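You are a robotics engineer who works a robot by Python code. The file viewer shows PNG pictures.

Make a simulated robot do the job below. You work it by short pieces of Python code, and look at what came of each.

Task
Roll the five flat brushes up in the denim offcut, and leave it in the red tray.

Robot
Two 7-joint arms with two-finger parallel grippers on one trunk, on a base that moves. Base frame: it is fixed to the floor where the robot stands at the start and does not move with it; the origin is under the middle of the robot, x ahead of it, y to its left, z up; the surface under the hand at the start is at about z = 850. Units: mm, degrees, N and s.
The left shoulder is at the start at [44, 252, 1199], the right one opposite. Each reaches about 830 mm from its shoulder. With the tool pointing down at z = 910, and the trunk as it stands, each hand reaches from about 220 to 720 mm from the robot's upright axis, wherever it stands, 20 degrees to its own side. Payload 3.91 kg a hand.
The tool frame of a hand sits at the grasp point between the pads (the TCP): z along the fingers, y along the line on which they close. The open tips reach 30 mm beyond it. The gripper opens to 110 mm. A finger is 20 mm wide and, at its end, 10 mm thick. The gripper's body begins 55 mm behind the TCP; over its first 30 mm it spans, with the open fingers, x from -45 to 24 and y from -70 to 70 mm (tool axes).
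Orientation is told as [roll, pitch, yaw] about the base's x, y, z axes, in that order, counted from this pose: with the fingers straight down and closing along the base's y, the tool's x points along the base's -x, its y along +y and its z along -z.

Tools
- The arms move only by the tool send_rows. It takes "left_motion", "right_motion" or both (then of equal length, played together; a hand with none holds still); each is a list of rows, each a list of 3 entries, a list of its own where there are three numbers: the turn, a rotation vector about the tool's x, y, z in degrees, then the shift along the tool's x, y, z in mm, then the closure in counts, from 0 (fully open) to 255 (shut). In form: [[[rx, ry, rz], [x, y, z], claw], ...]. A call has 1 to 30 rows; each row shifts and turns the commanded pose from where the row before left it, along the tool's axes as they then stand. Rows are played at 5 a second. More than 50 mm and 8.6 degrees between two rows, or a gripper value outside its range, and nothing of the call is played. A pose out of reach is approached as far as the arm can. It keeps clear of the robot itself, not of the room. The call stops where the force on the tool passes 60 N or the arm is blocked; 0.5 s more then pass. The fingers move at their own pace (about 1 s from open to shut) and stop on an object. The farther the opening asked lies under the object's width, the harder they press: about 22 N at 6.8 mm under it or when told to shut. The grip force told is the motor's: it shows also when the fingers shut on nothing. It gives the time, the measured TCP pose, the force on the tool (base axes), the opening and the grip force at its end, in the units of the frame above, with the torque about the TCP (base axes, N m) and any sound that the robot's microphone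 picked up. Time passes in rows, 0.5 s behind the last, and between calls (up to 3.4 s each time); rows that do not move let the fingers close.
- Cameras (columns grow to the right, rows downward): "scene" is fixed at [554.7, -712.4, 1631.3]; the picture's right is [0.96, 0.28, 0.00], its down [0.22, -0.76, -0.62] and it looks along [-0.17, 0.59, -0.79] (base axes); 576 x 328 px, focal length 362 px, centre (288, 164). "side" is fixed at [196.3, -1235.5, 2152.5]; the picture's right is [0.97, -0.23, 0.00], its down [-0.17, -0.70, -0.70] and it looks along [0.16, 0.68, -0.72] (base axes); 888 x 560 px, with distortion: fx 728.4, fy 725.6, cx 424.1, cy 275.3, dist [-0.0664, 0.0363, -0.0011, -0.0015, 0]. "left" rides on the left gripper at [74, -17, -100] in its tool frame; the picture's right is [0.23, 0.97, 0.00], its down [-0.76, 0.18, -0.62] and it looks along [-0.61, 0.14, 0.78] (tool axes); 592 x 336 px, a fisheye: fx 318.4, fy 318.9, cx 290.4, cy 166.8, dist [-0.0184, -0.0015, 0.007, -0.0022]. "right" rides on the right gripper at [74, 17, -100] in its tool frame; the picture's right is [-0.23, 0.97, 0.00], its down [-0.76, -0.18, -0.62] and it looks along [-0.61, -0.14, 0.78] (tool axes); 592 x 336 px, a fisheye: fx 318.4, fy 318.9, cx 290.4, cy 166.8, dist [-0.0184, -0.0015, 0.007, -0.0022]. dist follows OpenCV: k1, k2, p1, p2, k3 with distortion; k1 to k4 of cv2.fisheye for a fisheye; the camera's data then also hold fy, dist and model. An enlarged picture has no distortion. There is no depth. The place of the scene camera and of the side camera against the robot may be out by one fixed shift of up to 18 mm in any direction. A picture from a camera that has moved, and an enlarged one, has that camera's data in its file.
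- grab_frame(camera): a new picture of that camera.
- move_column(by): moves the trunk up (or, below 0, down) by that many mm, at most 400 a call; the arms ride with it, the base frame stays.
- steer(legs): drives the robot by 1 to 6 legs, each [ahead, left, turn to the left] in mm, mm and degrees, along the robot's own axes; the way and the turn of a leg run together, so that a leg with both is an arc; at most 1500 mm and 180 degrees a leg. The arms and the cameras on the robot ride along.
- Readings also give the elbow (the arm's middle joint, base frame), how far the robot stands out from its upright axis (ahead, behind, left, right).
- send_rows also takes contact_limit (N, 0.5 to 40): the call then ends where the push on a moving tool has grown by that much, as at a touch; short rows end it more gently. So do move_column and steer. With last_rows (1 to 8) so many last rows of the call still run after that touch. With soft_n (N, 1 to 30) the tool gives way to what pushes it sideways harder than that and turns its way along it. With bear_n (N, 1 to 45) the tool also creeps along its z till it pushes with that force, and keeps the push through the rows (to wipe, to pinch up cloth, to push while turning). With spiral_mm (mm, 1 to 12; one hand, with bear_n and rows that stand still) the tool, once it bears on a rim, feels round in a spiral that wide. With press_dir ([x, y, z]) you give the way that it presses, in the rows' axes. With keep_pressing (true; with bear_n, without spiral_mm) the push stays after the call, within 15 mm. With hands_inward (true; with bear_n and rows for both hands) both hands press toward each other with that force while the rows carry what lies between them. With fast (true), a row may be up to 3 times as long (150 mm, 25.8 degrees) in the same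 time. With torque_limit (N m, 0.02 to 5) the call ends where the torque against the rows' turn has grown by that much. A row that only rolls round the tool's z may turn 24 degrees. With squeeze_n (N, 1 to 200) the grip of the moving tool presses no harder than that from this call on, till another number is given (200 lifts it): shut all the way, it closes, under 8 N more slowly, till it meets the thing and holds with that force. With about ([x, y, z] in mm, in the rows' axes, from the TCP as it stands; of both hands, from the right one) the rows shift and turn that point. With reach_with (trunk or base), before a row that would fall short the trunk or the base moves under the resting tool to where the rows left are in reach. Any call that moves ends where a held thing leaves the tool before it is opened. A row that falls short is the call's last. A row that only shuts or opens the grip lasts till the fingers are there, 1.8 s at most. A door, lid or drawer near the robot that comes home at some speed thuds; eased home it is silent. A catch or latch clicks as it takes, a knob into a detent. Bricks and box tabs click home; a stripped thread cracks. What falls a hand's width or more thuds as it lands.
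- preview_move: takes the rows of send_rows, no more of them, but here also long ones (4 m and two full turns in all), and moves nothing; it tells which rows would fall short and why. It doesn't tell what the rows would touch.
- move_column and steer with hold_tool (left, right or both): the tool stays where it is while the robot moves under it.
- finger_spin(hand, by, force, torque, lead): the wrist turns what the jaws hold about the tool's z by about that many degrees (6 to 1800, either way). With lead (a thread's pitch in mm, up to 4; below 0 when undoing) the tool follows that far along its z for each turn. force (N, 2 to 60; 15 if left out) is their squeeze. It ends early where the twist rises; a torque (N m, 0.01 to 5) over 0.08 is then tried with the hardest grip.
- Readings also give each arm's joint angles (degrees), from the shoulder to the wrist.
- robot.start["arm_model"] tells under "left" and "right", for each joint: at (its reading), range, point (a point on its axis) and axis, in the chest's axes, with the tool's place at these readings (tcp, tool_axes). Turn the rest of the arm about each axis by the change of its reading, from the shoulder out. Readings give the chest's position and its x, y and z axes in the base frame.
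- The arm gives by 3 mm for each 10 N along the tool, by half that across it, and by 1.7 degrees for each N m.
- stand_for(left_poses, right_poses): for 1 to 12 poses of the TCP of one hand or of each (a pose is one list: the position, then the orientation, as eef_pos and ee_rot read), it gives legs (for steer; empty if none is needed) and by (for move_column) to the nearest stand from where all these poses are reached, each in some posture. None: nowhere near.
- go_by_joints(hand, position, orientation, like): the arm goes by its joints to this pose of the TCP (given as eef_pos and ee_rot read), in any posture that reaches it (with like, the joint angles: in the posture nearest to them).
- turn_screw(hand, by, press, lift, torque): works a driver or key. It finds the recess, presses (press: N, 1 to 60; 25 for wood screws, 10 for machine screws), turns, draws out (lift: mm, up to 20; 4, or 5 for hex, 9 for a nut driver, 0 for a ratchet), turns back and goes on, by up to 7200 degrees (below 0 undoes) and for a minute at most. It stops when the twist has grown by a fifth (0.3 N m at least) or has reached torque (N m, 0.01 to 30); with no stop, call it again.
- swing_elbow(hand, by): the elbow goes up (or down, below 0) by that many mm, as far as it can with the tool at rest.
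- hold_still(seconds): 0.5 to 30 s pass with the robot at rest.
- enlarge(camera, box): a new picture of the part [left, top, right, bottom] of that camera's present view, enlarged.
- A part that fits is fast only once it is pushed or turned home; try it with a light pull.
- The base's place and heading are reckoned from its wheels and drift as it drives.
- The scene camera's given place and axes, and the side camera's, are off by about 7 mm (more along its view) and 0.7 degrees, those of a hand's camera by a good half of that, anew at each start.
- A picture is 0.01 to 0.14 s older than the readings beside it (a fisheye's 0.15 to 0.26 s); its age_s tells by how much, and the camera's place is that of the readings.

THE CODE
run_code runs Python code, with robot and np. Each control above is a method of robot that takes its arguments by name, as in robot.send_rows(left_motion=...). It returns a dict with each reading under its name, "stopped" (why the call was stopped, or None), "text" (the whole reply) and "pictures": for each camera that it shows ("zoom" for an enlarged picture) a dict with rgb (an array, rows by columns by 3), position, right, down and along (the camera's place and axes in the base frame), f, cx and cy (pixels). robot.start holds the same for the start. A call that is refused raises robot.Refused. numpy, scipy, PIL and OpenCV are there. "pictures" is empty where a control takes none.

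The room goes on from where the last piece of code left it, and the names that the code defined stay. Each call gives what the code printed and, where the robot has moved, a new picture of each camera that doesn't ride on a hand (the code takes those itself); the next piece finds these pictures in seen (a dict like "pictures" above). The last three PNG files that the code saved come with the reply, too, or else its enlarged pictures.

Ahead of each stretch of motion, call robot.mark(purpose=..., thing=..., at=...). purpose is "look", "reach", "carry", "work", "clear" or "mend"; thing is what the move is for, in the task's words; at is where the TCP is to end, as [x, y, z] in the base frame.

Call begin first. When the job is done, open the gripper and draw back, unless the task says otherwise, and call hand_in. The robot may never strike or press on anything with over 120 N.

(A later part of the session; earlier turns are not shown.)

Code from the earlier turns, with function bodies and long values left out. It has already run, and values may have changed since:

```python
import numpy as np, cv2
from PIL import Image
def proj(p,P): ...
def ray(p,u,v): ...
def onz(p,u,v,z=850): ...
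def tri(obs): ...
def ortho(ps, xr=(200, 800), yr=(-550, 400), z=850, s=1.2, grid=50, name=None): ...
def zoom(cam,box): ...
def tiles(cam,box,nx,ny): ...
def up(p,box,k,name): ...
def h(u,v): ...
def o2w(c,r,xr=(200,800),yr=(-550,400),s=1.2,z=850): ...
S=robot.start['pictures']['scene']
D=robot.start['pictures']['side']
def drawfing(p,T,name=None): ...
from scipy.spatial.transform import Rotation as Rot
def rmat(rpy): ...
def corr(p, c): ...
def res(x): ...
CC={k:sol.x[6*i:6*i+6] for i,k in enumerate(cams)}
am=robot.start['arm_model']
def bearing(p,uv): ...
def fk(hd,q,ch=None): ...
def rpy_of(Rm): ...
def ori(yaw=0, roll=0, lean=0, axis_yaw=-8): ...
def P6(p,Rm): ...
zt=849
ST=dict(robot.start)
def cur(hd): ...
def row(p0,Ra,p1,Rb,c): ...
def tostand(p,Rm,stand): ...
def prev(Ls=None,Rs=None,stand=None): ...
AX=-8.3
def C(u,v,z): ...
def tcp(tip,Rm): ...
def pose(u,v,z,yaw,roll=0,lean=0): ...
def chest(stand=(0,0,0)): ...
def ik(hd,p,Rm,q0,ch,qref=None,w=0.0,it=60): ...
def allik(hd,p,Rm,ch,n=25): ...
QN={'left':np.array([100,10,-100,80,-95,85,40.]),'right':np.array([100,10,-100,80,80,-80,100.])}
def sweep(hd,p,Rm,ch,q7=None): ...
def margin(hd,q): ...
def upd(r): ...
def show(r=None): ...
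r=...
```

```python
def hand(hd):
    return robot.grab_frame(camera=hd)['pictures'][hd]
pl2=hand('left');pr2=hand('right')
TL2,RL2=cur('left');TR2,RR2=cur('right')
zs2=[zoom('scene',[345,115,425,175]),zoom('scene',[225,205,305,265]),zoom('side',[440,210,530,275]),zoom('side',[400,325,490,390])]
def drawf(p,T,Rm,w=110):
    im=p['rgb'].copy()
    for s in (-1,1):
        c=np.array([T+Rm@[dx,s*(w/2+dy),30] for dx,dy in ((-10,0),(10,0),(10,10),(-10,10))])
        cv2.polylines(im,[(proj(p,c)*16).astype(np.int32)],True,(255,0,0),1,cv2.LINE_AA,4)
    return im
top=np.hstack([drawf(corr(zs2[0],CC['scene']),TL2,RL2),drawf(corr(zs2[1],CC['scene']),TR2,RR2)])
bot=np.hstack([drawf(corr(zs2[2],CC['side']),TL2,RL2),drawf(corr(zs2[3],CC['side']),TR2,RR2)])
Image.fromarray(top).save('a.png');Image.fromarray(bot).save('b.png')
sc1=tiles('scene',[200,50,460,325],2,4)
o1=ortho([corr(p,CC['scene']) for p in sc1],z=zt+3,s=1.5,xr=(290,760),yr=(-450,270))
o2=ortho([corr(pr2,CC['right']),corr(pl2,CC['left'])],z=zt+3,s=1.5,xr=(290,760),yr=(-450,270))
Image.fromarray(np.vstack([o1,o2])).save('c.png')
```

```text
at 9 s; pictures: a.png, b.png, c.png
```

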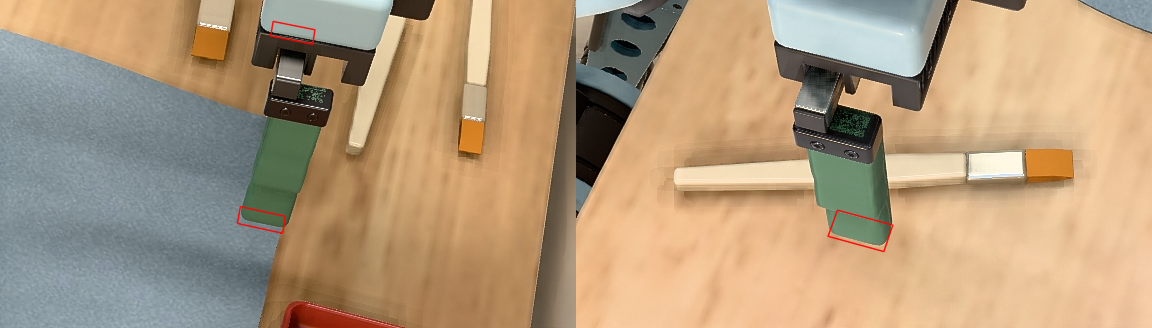

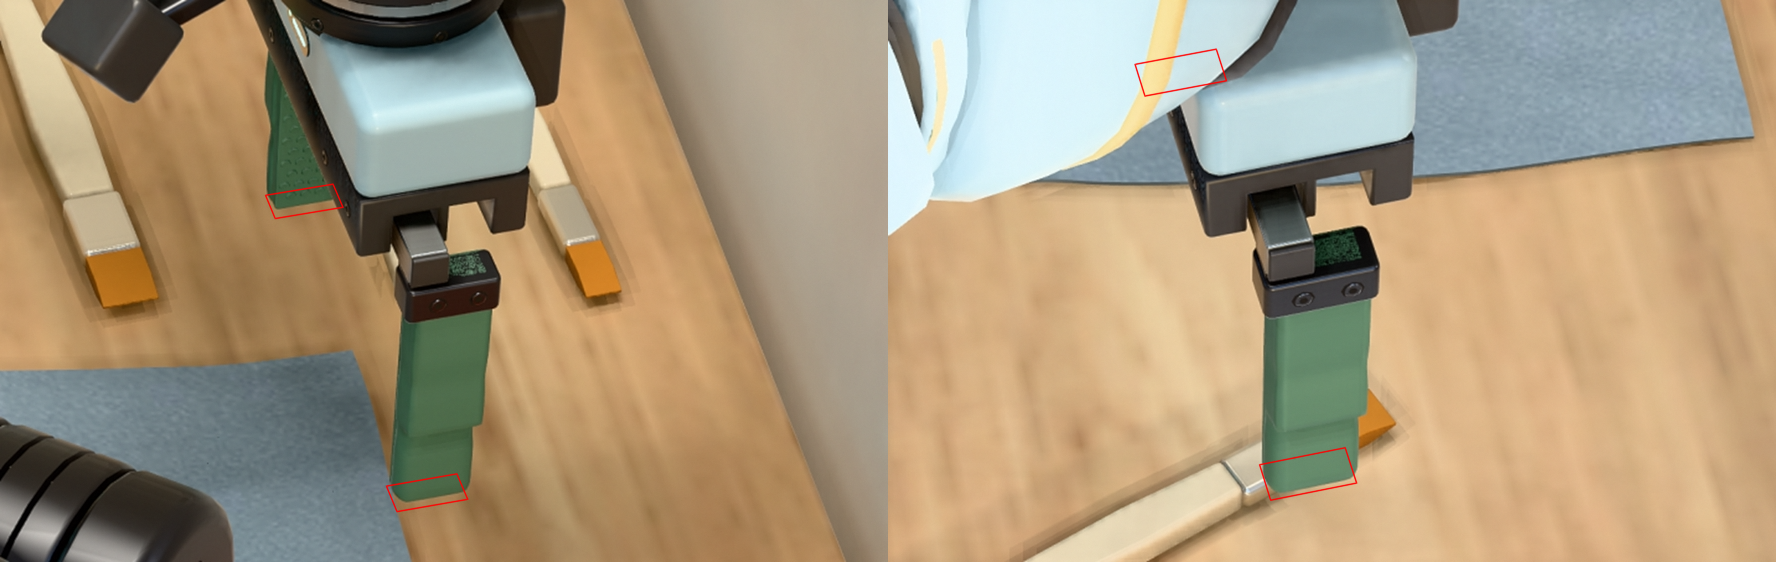

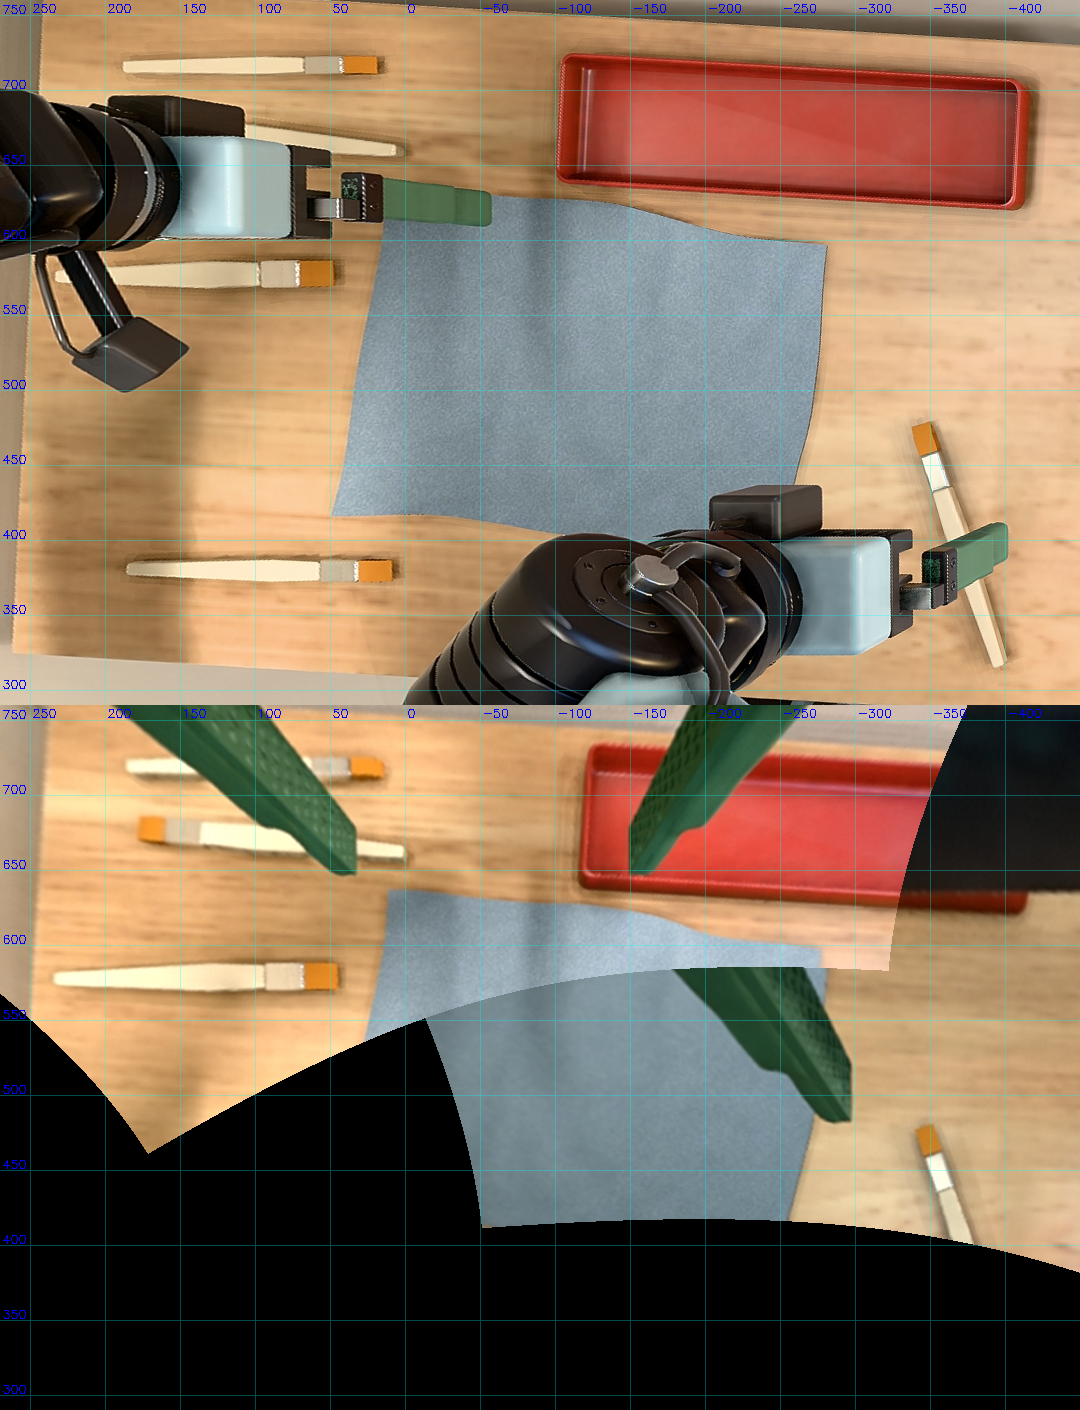

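```python
SH=np.array([1.0,-2.5,0])
def fx(p,cam):
    q=corr(p,CC[cam])
    if cam in('scene','side'): q['position']=q['position']+SH
    return q
def chn(): return dict(p=np.array(ST['chest position']),A=np.array(ST['chest axes']).T)
def track(hd,ws,q=None,n=8):
    q=np.array(ST[hd+'_joint angles']) if q is None else np.array(q,float); ch=chn()
    p0,Ra=fk(hd,q,ch)[:2]; out=[]
    for w in ws:
        p1,Rb=np.array(w[0],float),w[1]; rv=Rot.from_matrix(Ra.T@Rb).as_rotvec()
        for s in np.linspace(0,1,n+1)[1:]:
            q,e,pts=ik(hd,p0+(p1-p0)*s,Ra@Rot.from_rotvec(rv*s).as_matrix(),q,ch)
        print('  ',p1,'err %.1f'%e,q,'elbow',pts[3]); p0,Ra=p1,Rb
    return q
zg=zt+31
ws=[([578,130,zg+50],ori(90.6)),([578,130,zg],ori(90.6)),(C(83,7,33),ori(172)),([669,95,zg],ori(84.6)),([716,108,zg],ori(90,0,-6,0))]
track('left',ws)
ch=chn(); q=np.array(ST['left_joint angles'])
for j3 in (-100,-115,-130,-140):
    qr=q.copy()
    for i in range(30):
        qr[2]+=0.5*(j3-qr[2]); qr,e,pts=ik('left',*cur('left'),qr,ch)
    print(j3,qr,pts[3],e); track('left',ws,qr)
print(prev(Ls=ws))
```

```text
[578. 130. 930.] err 0.0 [114.7  41.6 -76.9  91.3 -94.1  99.4 -40.5] elbow [ 355.8  338.9 1072. ]
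   [578. 130. 880.] err 0.0 [110.2  41.9 -78.9  91.4 -97.5  94.4 -40.9] elbow [ 352.5  340.  1050.2]
   [520.9 -51.1 882. ] err 0.0 [ 108.    20.9  -77.4   96.  -100.8   99.1   65. ] elbow [ 403.5  231.2 1029. ]
   [669.  95. 880.] err 0.0 [113.8  24.4 -80.8  60.7 -98.4  92.7 -59.7] elbow [ 402.2  250.  1060.2]
   [716. 108. 880.] err 0.0 [ 114.6   19.8  -80.8   48.1 -101.7   86.4  -62.3] elbow [ 410.3  224.7 1064.2]
-100 [ 133.1   10.3 -100.    67.1  -75.4   87.8 -124.5] [ 414.2  170.  1159.7] 1.2453663936691593e-05
   [578. 130. 930.] err 0.0 [ 137.9   40.5 -110.8   91.3  -76.8   80.7  -42. ] elbow [ 350.5  334.2 1163.1]
   [578. 130. 880.] err 0.0 [ 133.3   40.1 -112.8   91.4  -80.2   75.6  -41.3] elbow [ 356.4  332.8 1141.5]
   [520.9 -51.1 882. ] err 0.0 [ 136.2   18.3 -113.8   96.   -76.2   70.4   64.2] elbow [ 404.1  217.8 1168.6]
   [669.  95. 880.] err 0.0 [ 127.    23.4 -108.1   60.7  -77.    79.6  -60.3] elbow [ 404.1  245.8 1118.8]
   [716. 108. 880.] err 0.0 [ 125.1   19.1 -107.7   48.1  -78.6   75.8  -62.2] elbow [ 411.9  221.5 1109.3]
-115 [ 141.3    7.7 -114.9   67.1  -61.7   79.2 -127.9] [ 404.4  157.3 1199.1] 1.785496647327641e-08
   [578. 130. 930.] err 0.0 [ 153.2   32.3 -135.6   91.3  -60.6   65.9  -48. ] elbow [ 345.8  299.9 1232.1]
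   [578. 130. 880.] err 0.0 [ 148.3   31.5 -137.3   91.4  -63.6   60.4  -46.6] elbow [ 358.8  296.3 1210.1]
   [520.9 -51.1 882. ] err 0.0 [ 155.8    3.1 -141.9   96.   -46.    47.2   49.4] elbow [ 373.8  139.  1265.6]
   [669.  95. 880.] err 0.0 [ 136.    18.9 -128.6   60.7  -59.1   70.1  -64.2] elbow [ 404.   225.2 1160.3]
   [716. 108. 880.] err 0.0 [ 132.3   15.5 -128.2   48.1  -59.5   67.9  -65.4] elbow [ 412.2  205.5 1141.1]
-130 [ 148.8    2.9 -129.8   67.1  -46.5   71.5 -133.7] [ 390.8  133.7 1233.8] 1.2677463871087204e-07
   [578. 130. 930.] err 0.0 [ 158.    27.2 -145.    91.3  -52.1   59.9  -52.4] elbow [ 343.9  276.6 1258. ]
   [578. 130. 880.] err 0.0 [ 152.2   27.3 -145.    91.4  -56.4   55.3  -50.1] elbow [ 359.3  276.7 1231.2]
   [520.9 -51.1 882. ] err 0.0 [ 157.6    0.6 -145.    96.   -40.9   44.9   46.1] elbow [ 368.3  125.8 1273.8]
   [669.  95. 880.] err 0.0 [ 137.    18.1 -131.2   60.7  -56.6   68.9  -65. ] elbow [ 403.9  221.4 1165.3]
   [716. 108. 880.] err 0.0 [ 133.1   14.8 -130.8   48.1  -56.9   67.   -66. ] elbow [ 412.2  202.6 1144.8]
-140 [ 153.2   -1.4 -139.7   67.1  -35.1   67.1 -139.1] [ 380.1  112.2 1252.6] 4.7040474213634274e-07
   [578. 130. 930.] err 0.0 [ 158.    27.2 -145.    91.3  -52.1   60.   -52.4] elbow [ 343.9  276.6 1257.9]
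   [578. 130. 880.] err 0.0 [ 152.2   27.3 -145.    91.4  -56.4   55.3  -50.1] elbow [ 359.3  276.7 1231.2]
   [520.9 -51.1 882. ] err 0.0 [ 157.6    0.6 -145.    96.   -40.9   44.9   46.1] elbow [ 368.3  125.8 1273.8]
   [669.  95. 880.] err 0.0 [ 137.    18.1 -131.2   60.7  -56.6   68.9  -65. ] elbow [ 403.9  221.4 1165.3]
   [716. 108. 880.] err 0.0 [ 133.1   14.8 -130.8   48.1  -56.9   67.   -66. ] elbow [ 412.2  202.6 1144.8]
every row is in reach
at 9 s; pictures: scene, side
```

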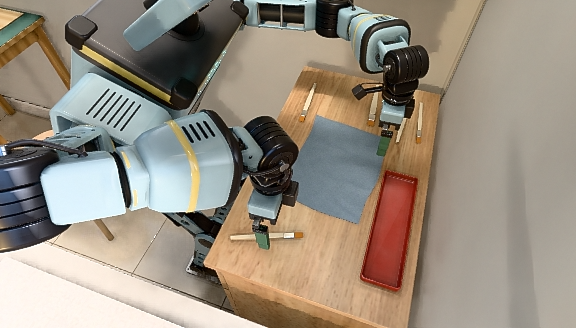

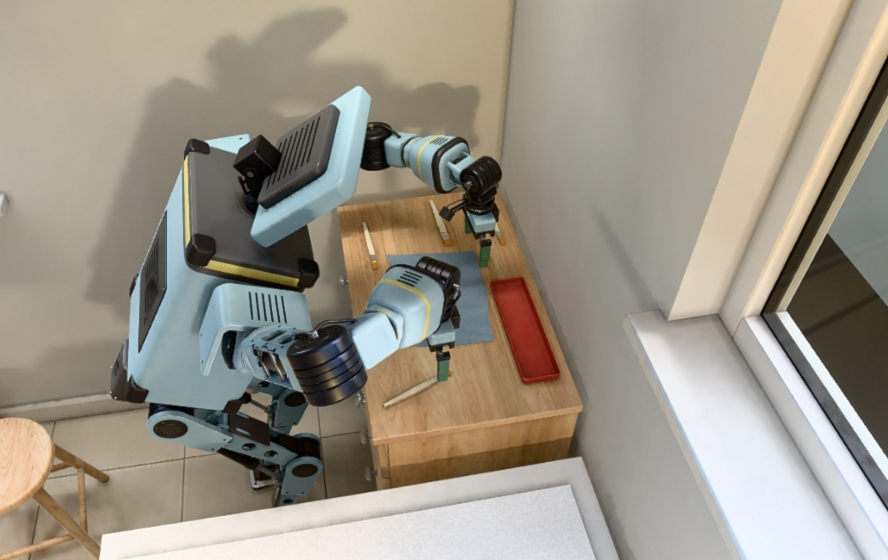

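```python
from scipy.ndimage import gaussian_filter1d
def cl(w): return int(np.clip(round(255*(1-w/110)),0,255))
CMD={'left':0,'right':0}
def plan(hd,ws,vmax=38,wmax=7.0,blend=14,n=None,start=None,ease=True):
    """ws: list of (pos,R,closure). Returns absolute poses, one a row, along a path with rounded corners."""
    p0,Ra=start if start is not None else cur(hd); c0=CMD[hd]
    P=[p0];Q=[Rot.from_matrix(Ra).as_quat()];K=[c0];k=vmax/wmax
    for w in ws:
        p1,Rb=np.array(w[0],float),w[1]; c1=w[2] if len(w)>2 and w[2] is not None else c0
        rv=Rot.from_matrix(Ra.T@Rb).as_rotvec(); m=max(2,int(max(np.linalg.norm(p1-p0),k*np.degrees(np.linalg.norm(rv)))))
        for s in np.linspace(0,1,m+1)[1:]:
            P.append(p0+(p1-p0)*s); q=Rot.from_matrix(Ra@Rot.from_rotvec(rv*s).as_matrix()).as_quat()
            Q.append(q if q@Q[-1]>0 else -q); K.append(c0+(c1-c0)*s)
        p0,Ra,c0=p1,Rb,c1
    X=np.hstack([P,Q]);K=np.array(K);N=len(X)
    if blend and N>8:
        pad=min(N-1,int(4*blend)); Xp=np.vstack([2*X[0]-X[pad:0:-1],X,2*X[-1]-X[-2:-pad-2:-1]])
        X=gaussian_filter1d(Xp,min(blend,pad/4),axis=0)[pad:pad+N]
    def prof(n):
        v=np.ones(n)
        if ease:
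            for i,f in enumerate((0.35,0.7)):
                if n>2*i+1: v[i]=min(v[i],f); v[-1-i]=min(v[-1-i],f)
        return v
    if n is None:
        n=1
        while prof(n).sum()*vmax<N-1: n+=1
    s=np.cumsum(prof(n));s=s/s[-1]*(N-1); out=[]
    for t in s:
        x=np.array([np.interp(t,np.arange(N),X[:,j]) for j in range(7)])
        out.append((x[:3],Rot.from_quat(x[3:]).as_matrix(),int(round(np.interp(t,np.arange(N),K)))))
    out[-1]=(np.array(ws[-1][0],float),ws[-1][1],out[-1][2])
    return out
def torows(hd,ps,start=None):
    p0,Ra=start if start is not None else cur(hd); rows=[]
    for p,Rm,c in ps: rows.append(row(p0,Ra,p,Rm,c)); p0,Ra=np.array(p,float),Rm
    return rows
def send(L=None,R=None,dry=False,check=True,**kw):
    m={}
    if L is not None and R is not None:
        n=max(len(L),len(R)); L=L+[L[-1]]*(n-len(L)); R=R+[R[-1]]*(n-len(R))
    if L is not None: m['left_motion']=torows('left',L)
    if R is not None: m['right_motion']=torows('right',R)
    if dry or check:
        t=robot.preview_move(**m)['text']
        if dry: print(len(L or R),'rows:',t); return t
        if t!='every row is in reach': raise RuntimeError(t)
    r=upd(robot.send_rows(**m,**kw))
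    if L is not None: CMD['left']=L[-1][2]
    if R is not None: CMD['right']=R[-1][2]
    return r
def both(Lw,Rw,**kw):
    n=max(len(plan('left',Lw,**kw)),len(plan('right',Rw,**kw)))
    return plan('left',Lw,n=n,**kw),plan('right',Rw,n=n,**kw)
def leanR(yaw,phi):
    # hand with heading yaw, its body leaning by phi toward its camera side
    return rmat([0,0,yaw])@Rot.from_euler('y',-phi,degrees=True).as_matrix()
print(leanR(90,30)[:,2])
R5=ori(17.4); p5=np.array([397.4,-373,zt+31])
q0=np.array([125,45,-105,125,80,-75,45.]); q,e,pts=ik('right',p5+[0,0,75],R5,q0,chn()); print(q,e,pts[3]); q5=q
R3=leanR(90.6,30)
track('right',[(p5,R5),(C(100,7,33),ori(-8.3)),([579,60,zt+70],R3),([579,83-15,zt+31],R3),(C(83,7-55-15,38),leanR(-8.3,30)),([380,60,zt+31],leanR(89.5,20)),(C(100,-20,40),leanR(-8.3,20)),pose(0,-56,0,-8,0,-8)],q5)
print(robot.preview_move(left_motion=[row(*cur('left'),np.array([690,70,1040.]),leanR(85,10),0)])['text'])
track('left',[([690,70,1040.],leanR(85,10)),([669,85,zt+31],leanR(84.6,12)),(C(83,0,40),leanR(-8.3,12)),([715,97,zt+31],ori(90,8,-5,0))]);
```

```text
[ 0.   0.5 -0.9]
[138.3  63.2 -99.2 132.5 100.5 -89.6  51.2] 5.957080907599471e-09 [ 257.9 -648.3 1141.5]
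   [ 397.4 -373.   880. ] err 0.0 [ 129.9   63.1 -105.3  133.3   88.4  -82.1   52.4] elbow [ 264.2 -648.  1113.1]
   [518.5 -68.  882. ] err 0.0 [124.8   4.1 -99.1  82.   95.6 -81.9  85.5] elbow [ 422.  -358.3 1112.5]
   [579.  60. 919.] err 0.0 [116.5  -6.8 -84.8  56.8  98.2 -66.2 -30.2] elbow [ 415.  -295.5 1072.6]
   [579.  68. 880.] err 0.0 [113.   -8.6 -86.5  53.8  96.8 -63.4 -32.1] elbow [ 410.7 -284.9 1052.1]
   [451.7 -41.  887. ] err 0.0 [121.2  -1.4 -97.6 106.1  61.8 -95.8 116.2] elbow [ 420.6 -326.7 1092.8]
   [380.  60. 880.] err 0.0 [120.7  -4.3 -95.9  98.5  84.4 -64.7  14.7] elbow [ 418.2 -309.5 1090.5]
   [491.8 -64.1 889. ] err 0.0 [124.9   4.3 -98.6  99.5  73.6 -86.  105.1] elbow [ 422.  -359.9 1113.4]
   [466.5  40.7 878.7] err 0.0 [120.3 -12.8 -94.4  76.5  83.  -86.8  97.8] elbow [ 406.4 -261.5 1089.2]
every row is in reach
   [ 690.   70. 1040.] err 0.0 [ 130.6    9.5  -82.2   39.8 -100.2  107.9  -66.6] elbow [ 415.6  165.  1154.6]
   [669.  85. 880.] err 0.0 [ 115.9   19.3  -86.1   59.7 -104.7   96.8  -55.7] elbow [ 411.5  221.5 1068.6]
   [514.  -50.1 889. ] err 0.0 [ 116.6   25.4  -88.5  107.2 -104.8   87.5 -106.4] elbow [ 401.2  255.3 1071.9]
   [715.  97. 880.] err 0.0 [ 115.8   15.   -83.8   45.  -106.1   90.   -60.7] elbow [ 416.8  197.1 1068.8]
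at 9 s; pictures: scene, side
```

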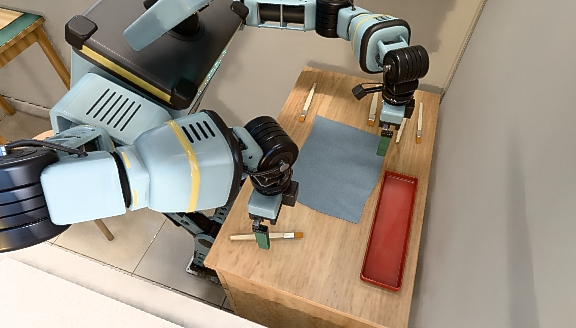

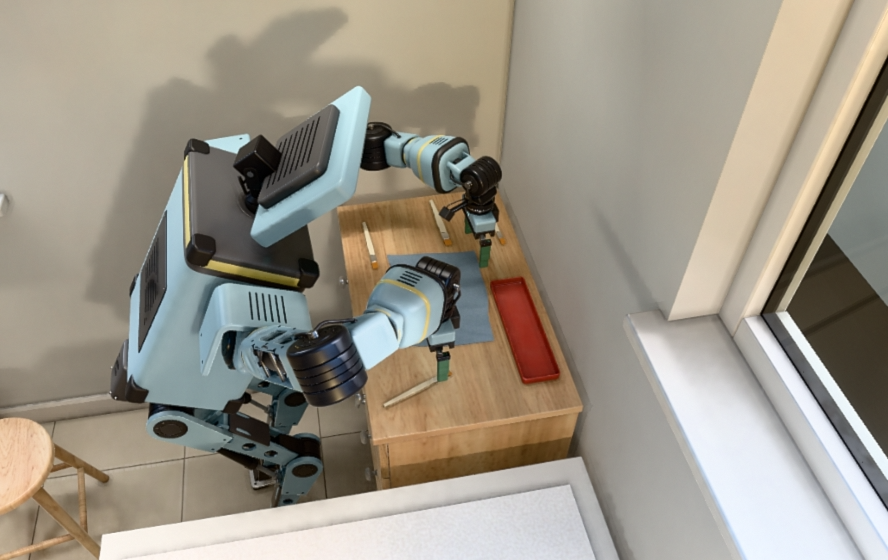

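```python
qa=np.array(ST['right_joint angles'])
for s in np.linspace(0,1,6):
    T,Rt,pts,_=fk('right',qa+(q5-qa)*s,chn()); print(T,pts[3],Rt[:,2])
robot.mark(purpose='reach',thing='flat brush',at=list(map(float,p5)))
r=upd(robot.go_by_joints(hand='right',position=list(map(float,p5+[0,0,75])),orientation=[0,0,17.4],like=list(map(float,q5))))
print(r['text'])
ph=fx(hand('right'),'right')
ortho(ph,z=zt+4,s=3,xr=(300,500),yr=(-480,-260),grid=20,name='a.png');
```

```text
[ 426.3 -396.1 1021.4] [ 210.7 -600.9 1294. ] [-0.  0. -1.]
[ 396.7 -497.5 1026.9] [ 114.  -656.1 1253.1] [ 0.1  0.1 -1. ]
[ 374.4 -515.8  990.3] [  78.9 -689.3 1169.8] [ 0.1  0.2 -1. ]
[ 379.8 -468.1  956.1] [ 114.9 -697.6 1098.7] [ 0.   0.3 -0.9]
[ 390.7 -403.2  946.9] [ 191.7 -682.3 1085.1] [-0.   0.3 -1. ]
[ 397.4 -373.   955. ] [ 257.9 -648.3 1141.5] [ 0. -0. -1.]
time_s: 14.6
left_eef_pos: [613.5, -67.6, 964.1]
left_ee_rot: [-0.2, 0.2, 0.0]
left_force: [0.7, 0.2, 0.5]
left_wrist_torque: [0.03, 0.01, 0.01]
left_width: 110.0
left_grasp_force: 0.1
left_joint angles: [121.7, 10.0, -80.3, 66.6, -92.6, 99.6, -123.4]
left_elbow: [424.4, 170.0, 1104.9]
right_eef_pos: [397.4, -373.3, 955.3]
right_ee_rot: [-0.2, 0.0, 17.4]
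right_force: [0.1, -0.6, 0.8]
right_wrist_torque: [-0.01, 0.01, 0.04]
right_width: 109.9
right_grasp_force: 0.1
right_joint angles: [133.8, 63.7, -93.9, 132.5, 99.7, -92.1, 51.4]
right_elbow: [257.9, -648.4, 1131.9]
trunk travel left (down, up): [-356.0, 158.0]
robot x, y, heading: [14.6, -109.6, 0.1]
stands out: [649.0, 305.0, 353.0, 601.0]
chest position: [71.2, -112.6, 1102.1]
chest axes: [[0.8627, 0.0003, -0.5058], [-0.0003, 1.0, 0.0], [0.5058, 0.0001, 0.8627]]
stops so far: 1
at 15 s; pictures: scene, side, a.png
```

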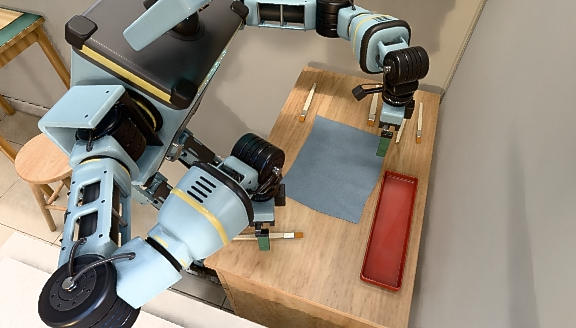

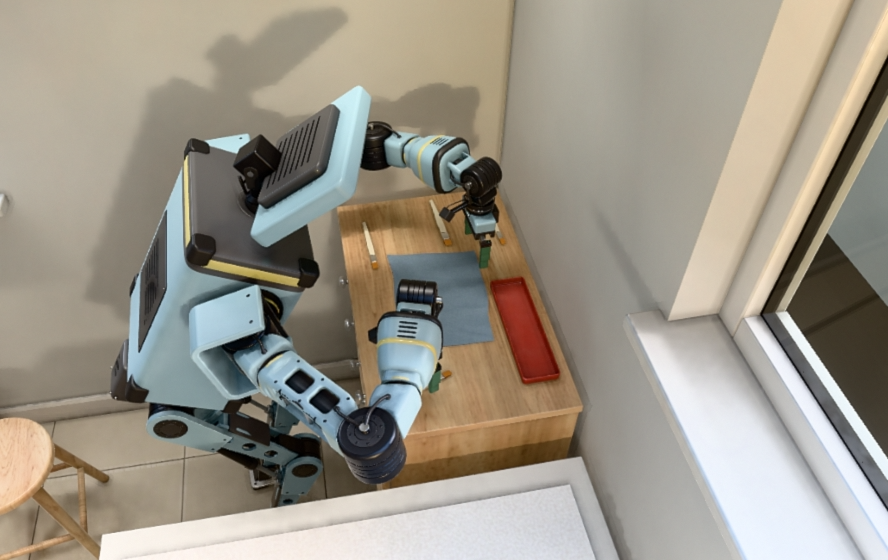

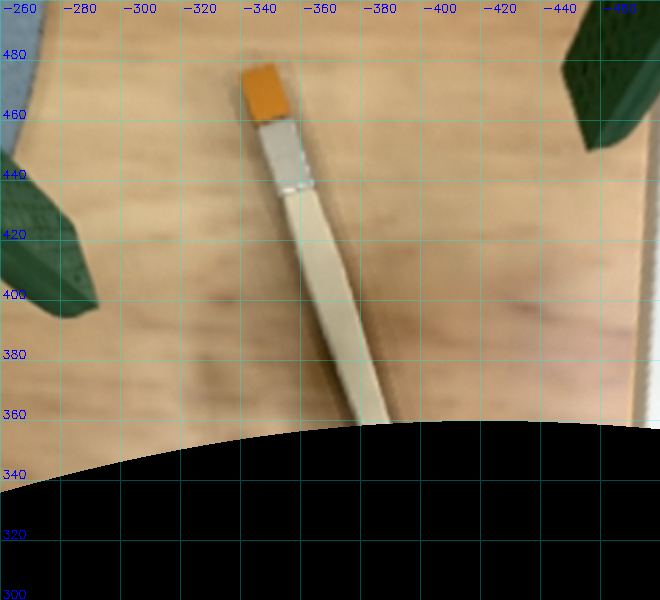

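```python
R5=ori(18.2); p5=np.array([397.4,-372.6,zt+30.])
r=send(R=plan('right',[(p5+[0,0,25],R5,cl(44)),(p5+[0,0,7],R5,cl(40))],vmax=25)); show(r)
r=send(R=[(p5+[0,0,d],R5,cl(40)) for d in (5,3.5,2,0.5,-1,-2.5,-4)],contact_limit=2.5); show(r); print(r['text'].splitlines()[-1])
Image.fromarray(cv2.resize(hand('right')['rgb'],None,fx=2,fy=2,interpolation=cv2.INTER_CUBIC)).save('a.png')
```

```text
stopped: None
left pos [613.5, -67.6, 964.1] rot [-0.2, 0.2, 0.0] F [-0.1, 0.3, -0.2] w 110.0 g 0.0 
    q [121.4, 10.0, -80.4, 66.6, -92.7, 99.4, -123.5] elbow [422.2, 168.8, 1106.0]
right pos [398.2, -371.8, 887.0] rot [0.2, 0.2, 18.3] F [-0.6, 1.2, 0.2] w 39.8 g 0.0 
    q [125.5, 63.4, -99.4, 133.0, 88.7, -85.0, 51.2] elbow [263.7, -645.5, 1104.9]
base [14.6, -109.6, 0.1] chest [70.4, -110.6, 1102.6] t 16.2
stopped: stopped in row 6 (right hand): the force on the tool changed by as much as was asked; the commanded pose now lies on the row's line, as far along as the tool got
left pos [613.4, -67.6, 964.1] rot [-0.2, 0.2, 0.0] F [0.2, 0.3, 0.6] w 110.0 g 0.1 
    q [121.4, 10.0, -80.4, 66.6, -92.7, 99.4, -123.5] elbow [422.2, 168.8, 1106.0]
right pos [396.7, -372.3, 881.3] rot [0.0, -0.4, 18.3] F [0.3, 0.6, -0.1] w 39.8 g 0.1 
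    q [124.6, 64.0, -99.7, 133.6, 87.1, -84.3, 51.4] elbow [260.1, -648.3, 1098.1]
base [14.6, -109.6, 0.1] chest [70.4, -110.6, 1102.6] t 17.8
stopped in row 6 (right hand): the force on the tool changed by as much as was asked; the commanded pose now lies on the row's line, as far along as the tool got
at 18 s; pictures: scene, side, a.png
```

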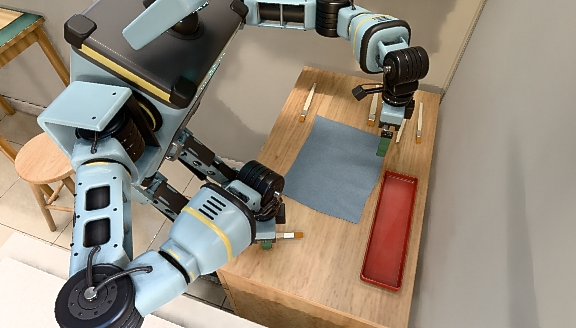

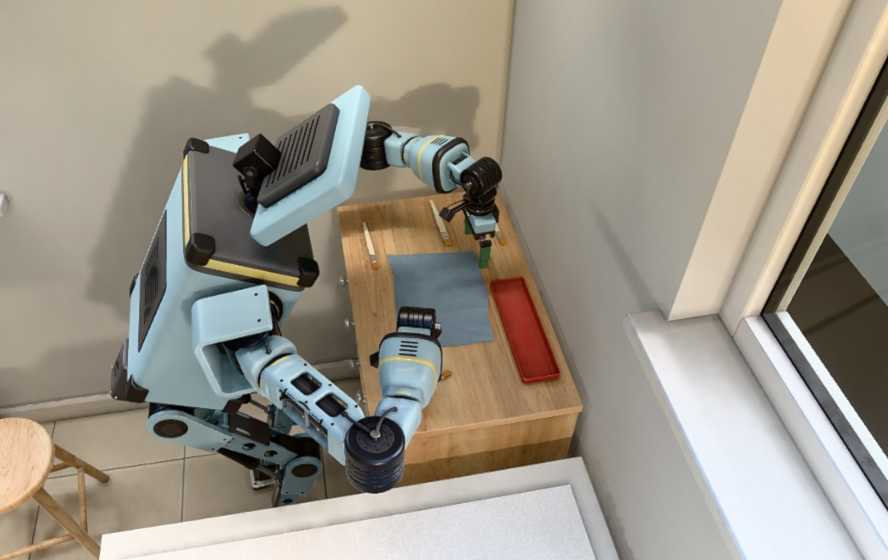

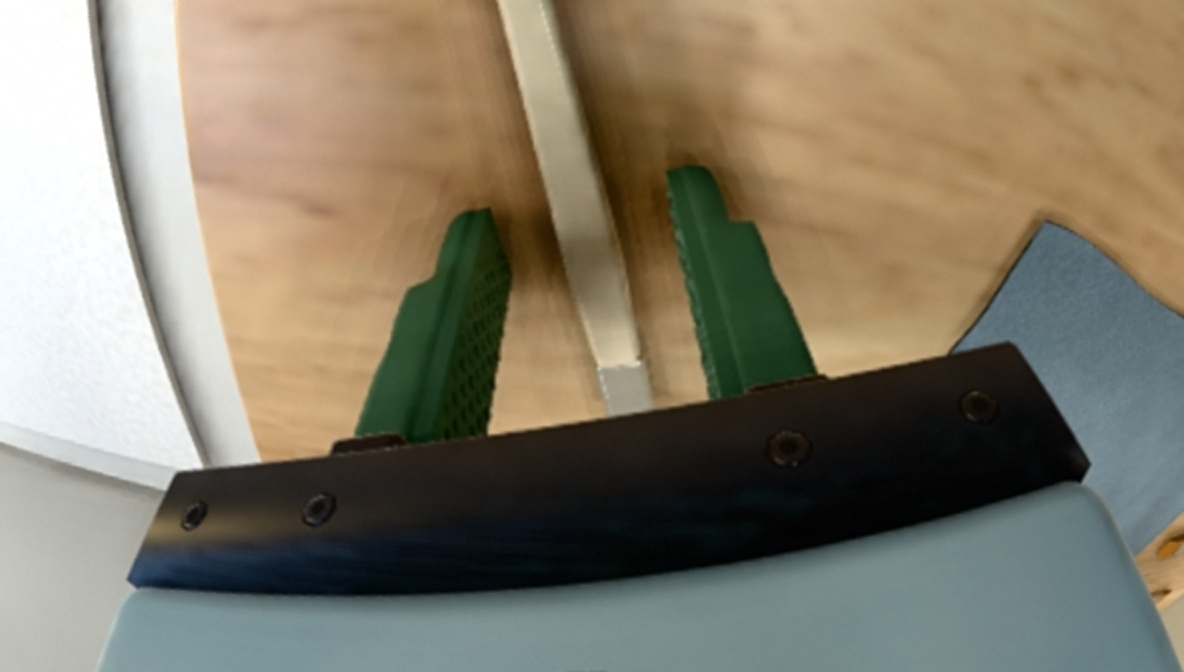

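```python
zt=850.0
p,Rm=cur('right')
r=send(R=[(p,Rm,255)]); show(r)
G5=(p.copy(),Rm.copy())
LH=(np.array([680,85,1030.]),leanR(85,8),cl(36))
RP=ori(AX)
U0=92; VC=7
pl5=C(U0+8.5,VC,0); 
Rw=[(p+[0,0,55],Rm,255),(pl5+[0,-20,85],RP,255),(pl5+[0,0,42],RP,255)]
L,R=both([LH],Rw)
send(L,R,dry=True)
print(prev([LH]*6,[(pl5+[0,0,42],RP),(pl5+[0,0,85],RP),([579,55,zt+80],R3),([579,68,zt+31],R3),([579,55,zt+80],R3),(C(83,-63,38),leanR(AX,30))]))
```

```text
stopped: None
left pos [613.5, -67.6, 964.1] rot [-0.2, 0.2, 0.0] F [-0.6, 0.0, -0.4] w 110.0 g 0.0 
    q [121.4, 10.0, -80.4, 66.6, -92.7, 99.4, -123.5] elbow [422.2, 168.8, 1106.0]
right pos [396.6, -372.3, 881.3] rot [0.0, -0.4, 18.3] F [-1.3, -0.5, -0.1] w 12.7 g 22.0 
    q [124.6, 64.0, -99.7, 133.6, 87.1, -84.3, 51.4] elbow [260.1, -648.3, 1098.1]
base [14.6, -109.6, 0.1] chest [70.4, -110.6, 1102.6] t 18.6
15 rows: every row is in reach
every row is in reach
at 19 s; pictures: scene, side
```

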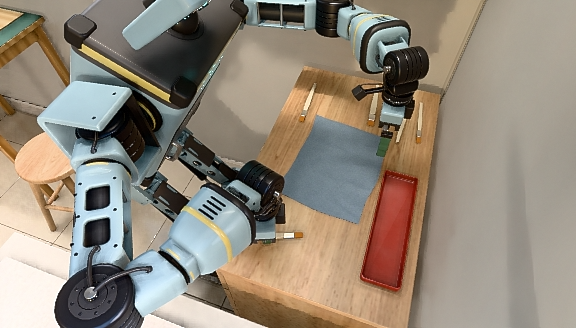

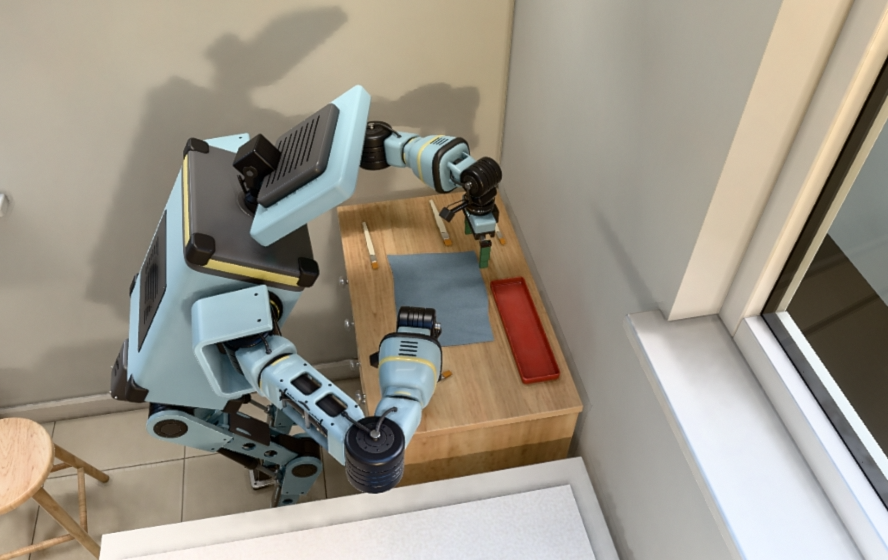

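```python
O=np.array([527,29.5,0.]); pl5=C(U0+8,VC,0)
Rw=[(p+[0,0,55],Rm,255),(pl5+[0,-20,85],RP,255),(pl5+[0,0,40],RP,255)]
L,R=both([LH],Rw)
robot.mark(purpose='carry',thing='flat brush',at=list(map(float,pl5+[0,0,33])))
r=send(L,R); show(r)
def look(name='a.png',xr=(370,670),yr=(-300,120),z=None,s=2.4,cam='scene',grid=20):
    z=zt+3 if z is None else z
    base=fx(S if cam=='scene' else D,cam)
    uv=proj(base,np.array([[x,y,z] for x in xr for y in yr])); l,t=uv.min(0)-2; rr,b=uv.max(0)+2
    ps=tiles(cam,[l,t,rr,b],1,2 if cam=='scene' else 1)
    return ortho([fx(q,cam) for q in ps],z=z,s=s,xr=xr,yr=yr,grid=grid,name=name)
look()
ortho(fx(hand('left'),'left'),z=zt+4,s=3,xr=(540,780),yr=(-30,260),grid=20,name='b.png');
Image.fromarray(cv2.resize(hand('right')['rgb'],None,fx=2,fy=2,interpolation=cv2.INTER_CUBIC)).save('c.png')
```

```text
stopped: None
left pos [679.4, 85.0, 1029.0] rot [0.2, -8.1, 85.1] F [0.3, 0.4, 0.1] w 36.1 g 0.1 
    q [128.7, 15.3, -82.0, 48.7, -97.8, 107.1, -62.8] elbow [411.9, 198.9, 1148.9]
right pos [521.4, -71.4, 886.0] rot [0.0, 0.4, -8.4] F [-0.3, -0.5, -0.2] w 12.7 g 22.5 
    q [122.8, 5.1, -96.8, 82.2, 93.9, -83.8, 85.0] elbow [422.8, -364.0, 1107.4]
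base [14.6, -109.6, 0.1] chest [71.2, -110.7, 1106.1] t 22.4
at 22 s; pictures: scene, side, a.png, b.png, c.png
```

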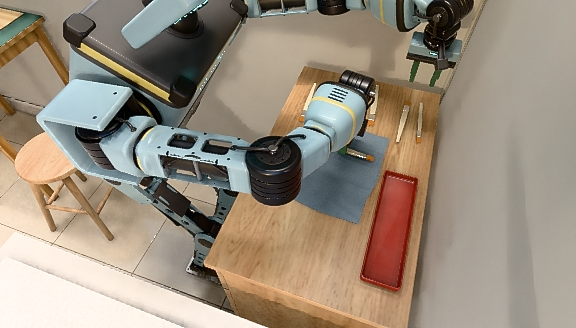

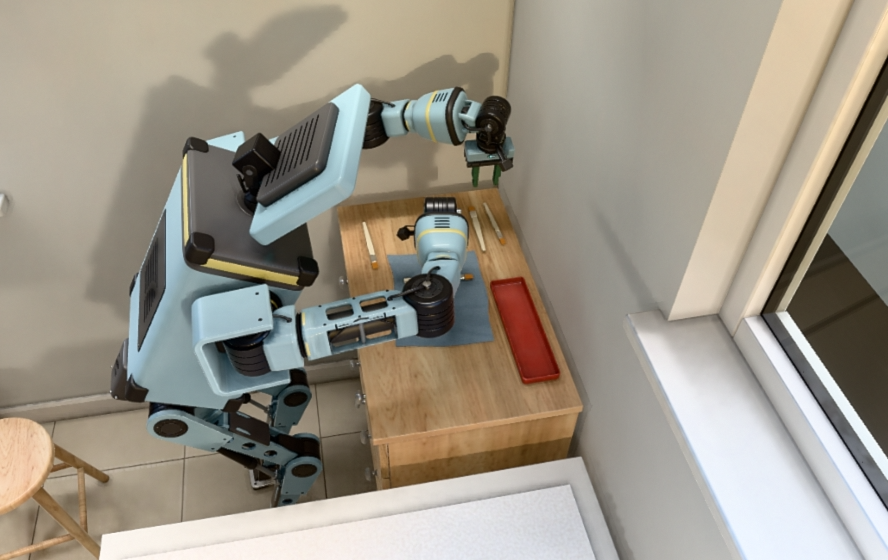

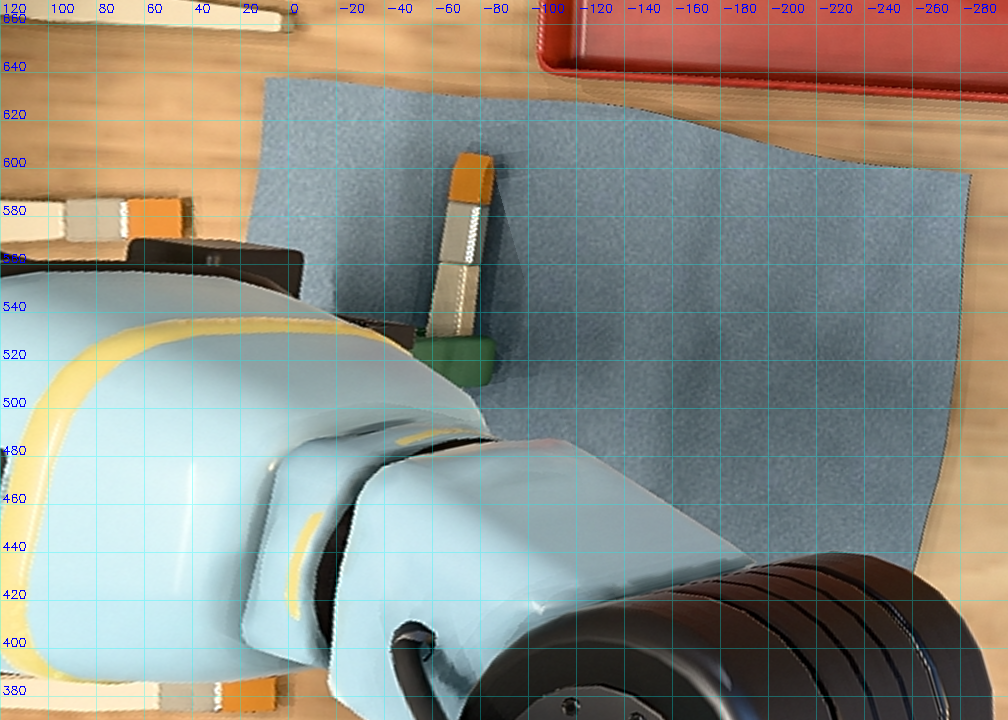

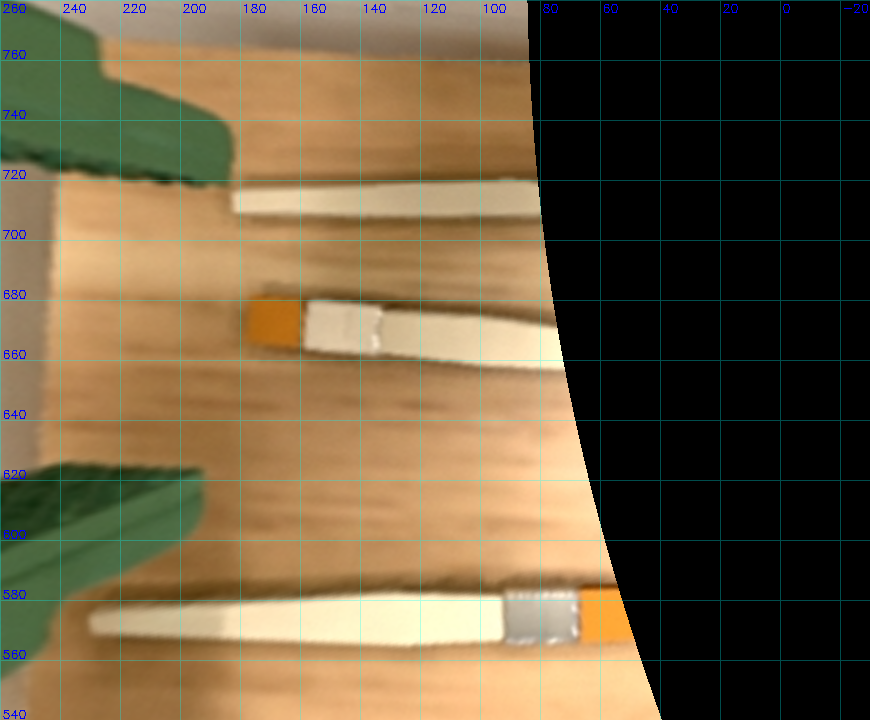

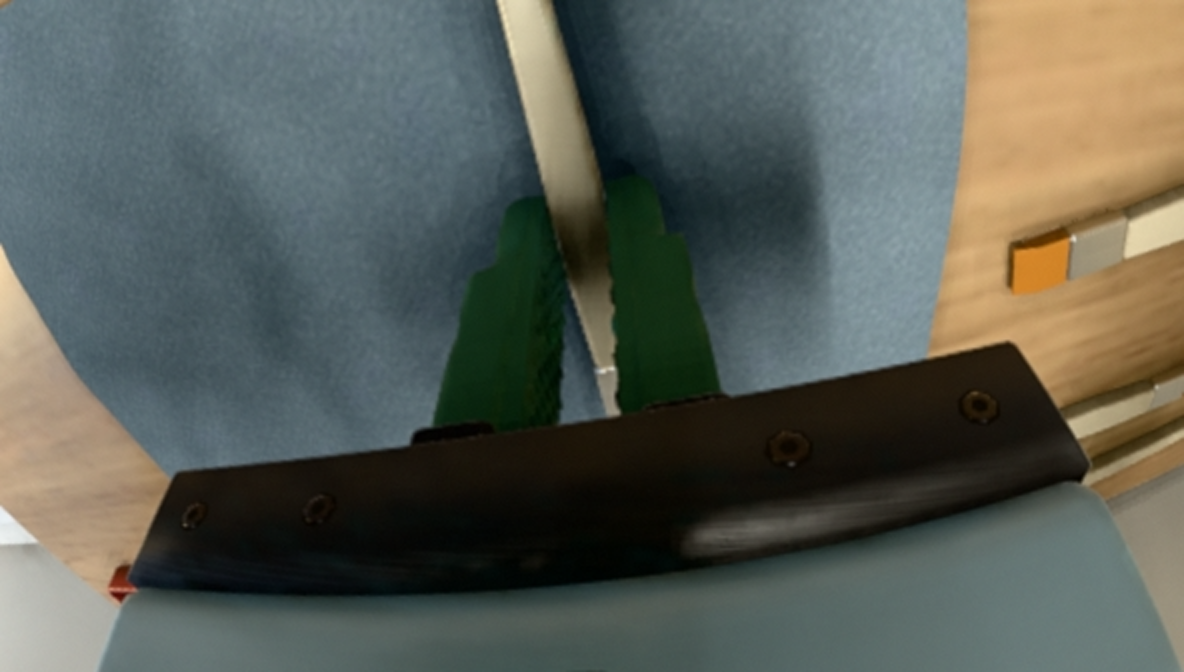

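```python
p,Rm=cur('right')
r=send(R=[(p+[-0.6*i/3,0,-1.2*i],Rm,255) for i in range(1,6)],contact_limit=2.0); show(r)
p,Rm=cur('right')
robot.mark(purpose='clear',thing='flat brush',at=list(map(float,p+[0,0,40])))
r=send(R=[(p+[0,0,0.8],Rm,cl(26))]*2); show(r)
Image.fromarray(cv2.resize(hand('right')['rgb'],None,fx=2,fy=2,interpolation=cv2.INTER_CUBIC)).save('c.png')
```

```text
stopped: None
left pos [679.3, 85.0, 1029.1] rot [0.2, -8.1, 85.1] F [-0.3, 0.0, 1.0] w 36.1 g 0.0 
    q [128.7, 15.3, -82.0, 48.7, -97.8, 107.1, -62.8] elbow [411.9, 198.9, 1148.9]
right pos [520.7, -72.1, 882.1] rot [0.0, 0.4, -8.4] F [1.0, 0.4, 0.8] w 12.7 g 21.8 
    q [122.3, 5.1, -97.0, 82.1, 93.4, -83.4, 85.0] elbow [421.7, -361.7, 1102.2]
base [14.6, -109.6, 0.1] chest [71.1, -110.7, 1106.1] t 23.8
stopped: None
left pos [679.4, 85.1, 1029.0] rot [0.2, -8.1, 85.1] F [0.9, -0.8, 0.2] w 36.1 g 0.0 
    q [128.7, 15.3, -82.0, 48.7, -97.8, 107.1, -62.8] elbow [411.9, 198.9, 1148.9]
right pos [520.6, -72.0, 882.3] rot [0.0, 0.4, -8.4] F [0.7, 0.5, 0.7] w 25.5 g 0.2 
    q [122.3, 5.1, -97.0, 82.2, 93.4, -83.4, 85.0] elbow [421.7, -361.7, 1102.2]
base [14.6, -109.6, 0.1] chest [71.1, -110.7, 1106.1] t 24.5
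at 25 s; pictures: scene, side, c.png
```

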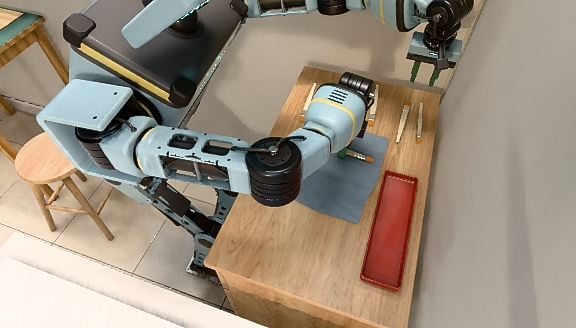

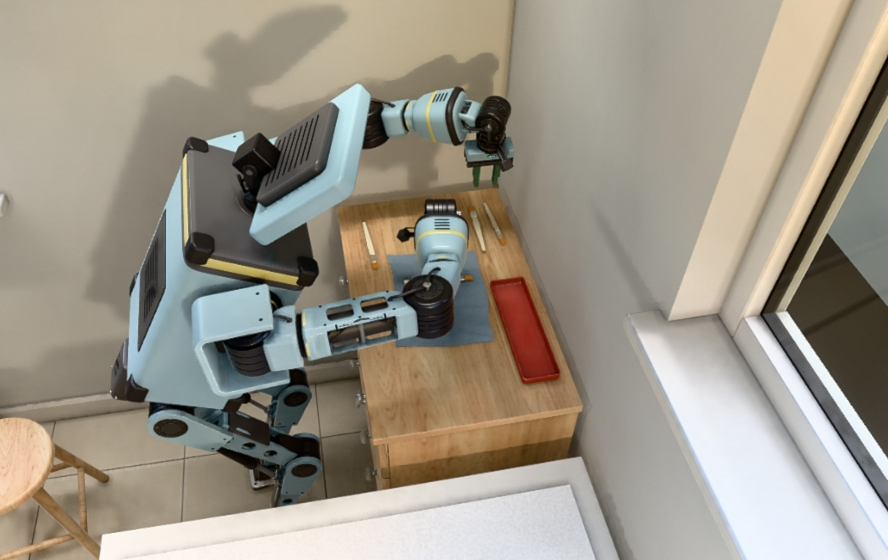

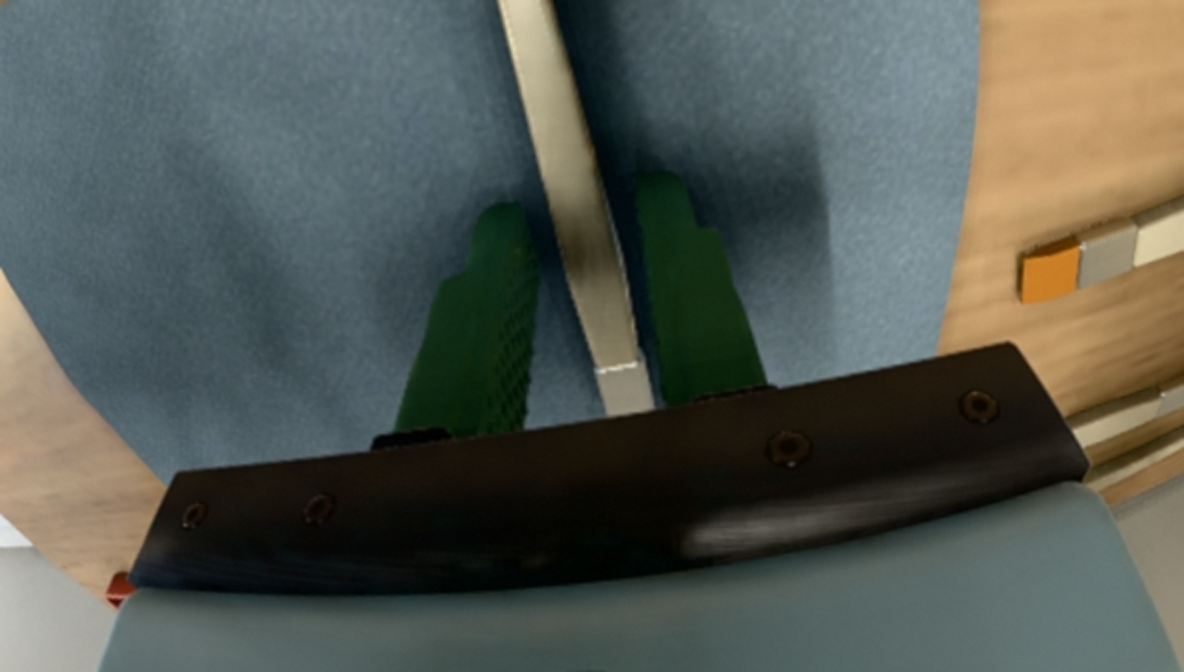

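```python
p,Rm=cur('right')
R3=leanR(90.4,28); p3=np.array([577.5,95,zt+30.5])
R=plan('right',[(p+[0,0,45],Rm,cl(26)),(p3+[0,-12,62],R3,cl(42)),(p3+[0,0,35],R3,cl(42))])
send(R=R+[(p3,R3,cl(42))],dry=True)
robot.mark(purpose='reach',thing='flat brush',at=list(map(float,p3)))
r=send(R=R); show(r)
ph=fx(hand('right'),'right')
ortho(ph,z=zt+4,s=3,xr=(520,640),yr=(0,260),grid=20,name='b.png');
Image.fromarray(cv2.resize(ph['rgb'],None,fx=2,fy=2,interpolation=cv2.INTER_CUBIC)).save('c.png')
```

```text
20 rows: every row is in reach
stopped: None
left pos [679.4, 84.8, 1029.1] rot [0.2, -8.1, 85.1] F [0.7, 0.4, 0.6] w 36.1 g 0.0 
    q [129.0, 15.3, -81.9, 48.7, -97.8, 107.3, -62.9] elbow [413.5, 202.5, 1150.1]
right pos [577.2, 95.0, 915.8] rot [-0.1, -27.9, 90.5] F [-0.1, -0.6, 0.5] w 40.9 g 0.0 
    q [115.4, -15.5, -82.2, 45.3, 94.8, -69.3, -32.4] elbow [400.9, -243.7, 1072.5]
base [14.6, -109.6, 0.1] chest [70.8, -110.4, 1103.8] t 28.9
at 29 s; pictures: scene, side, b.png, c.png
```

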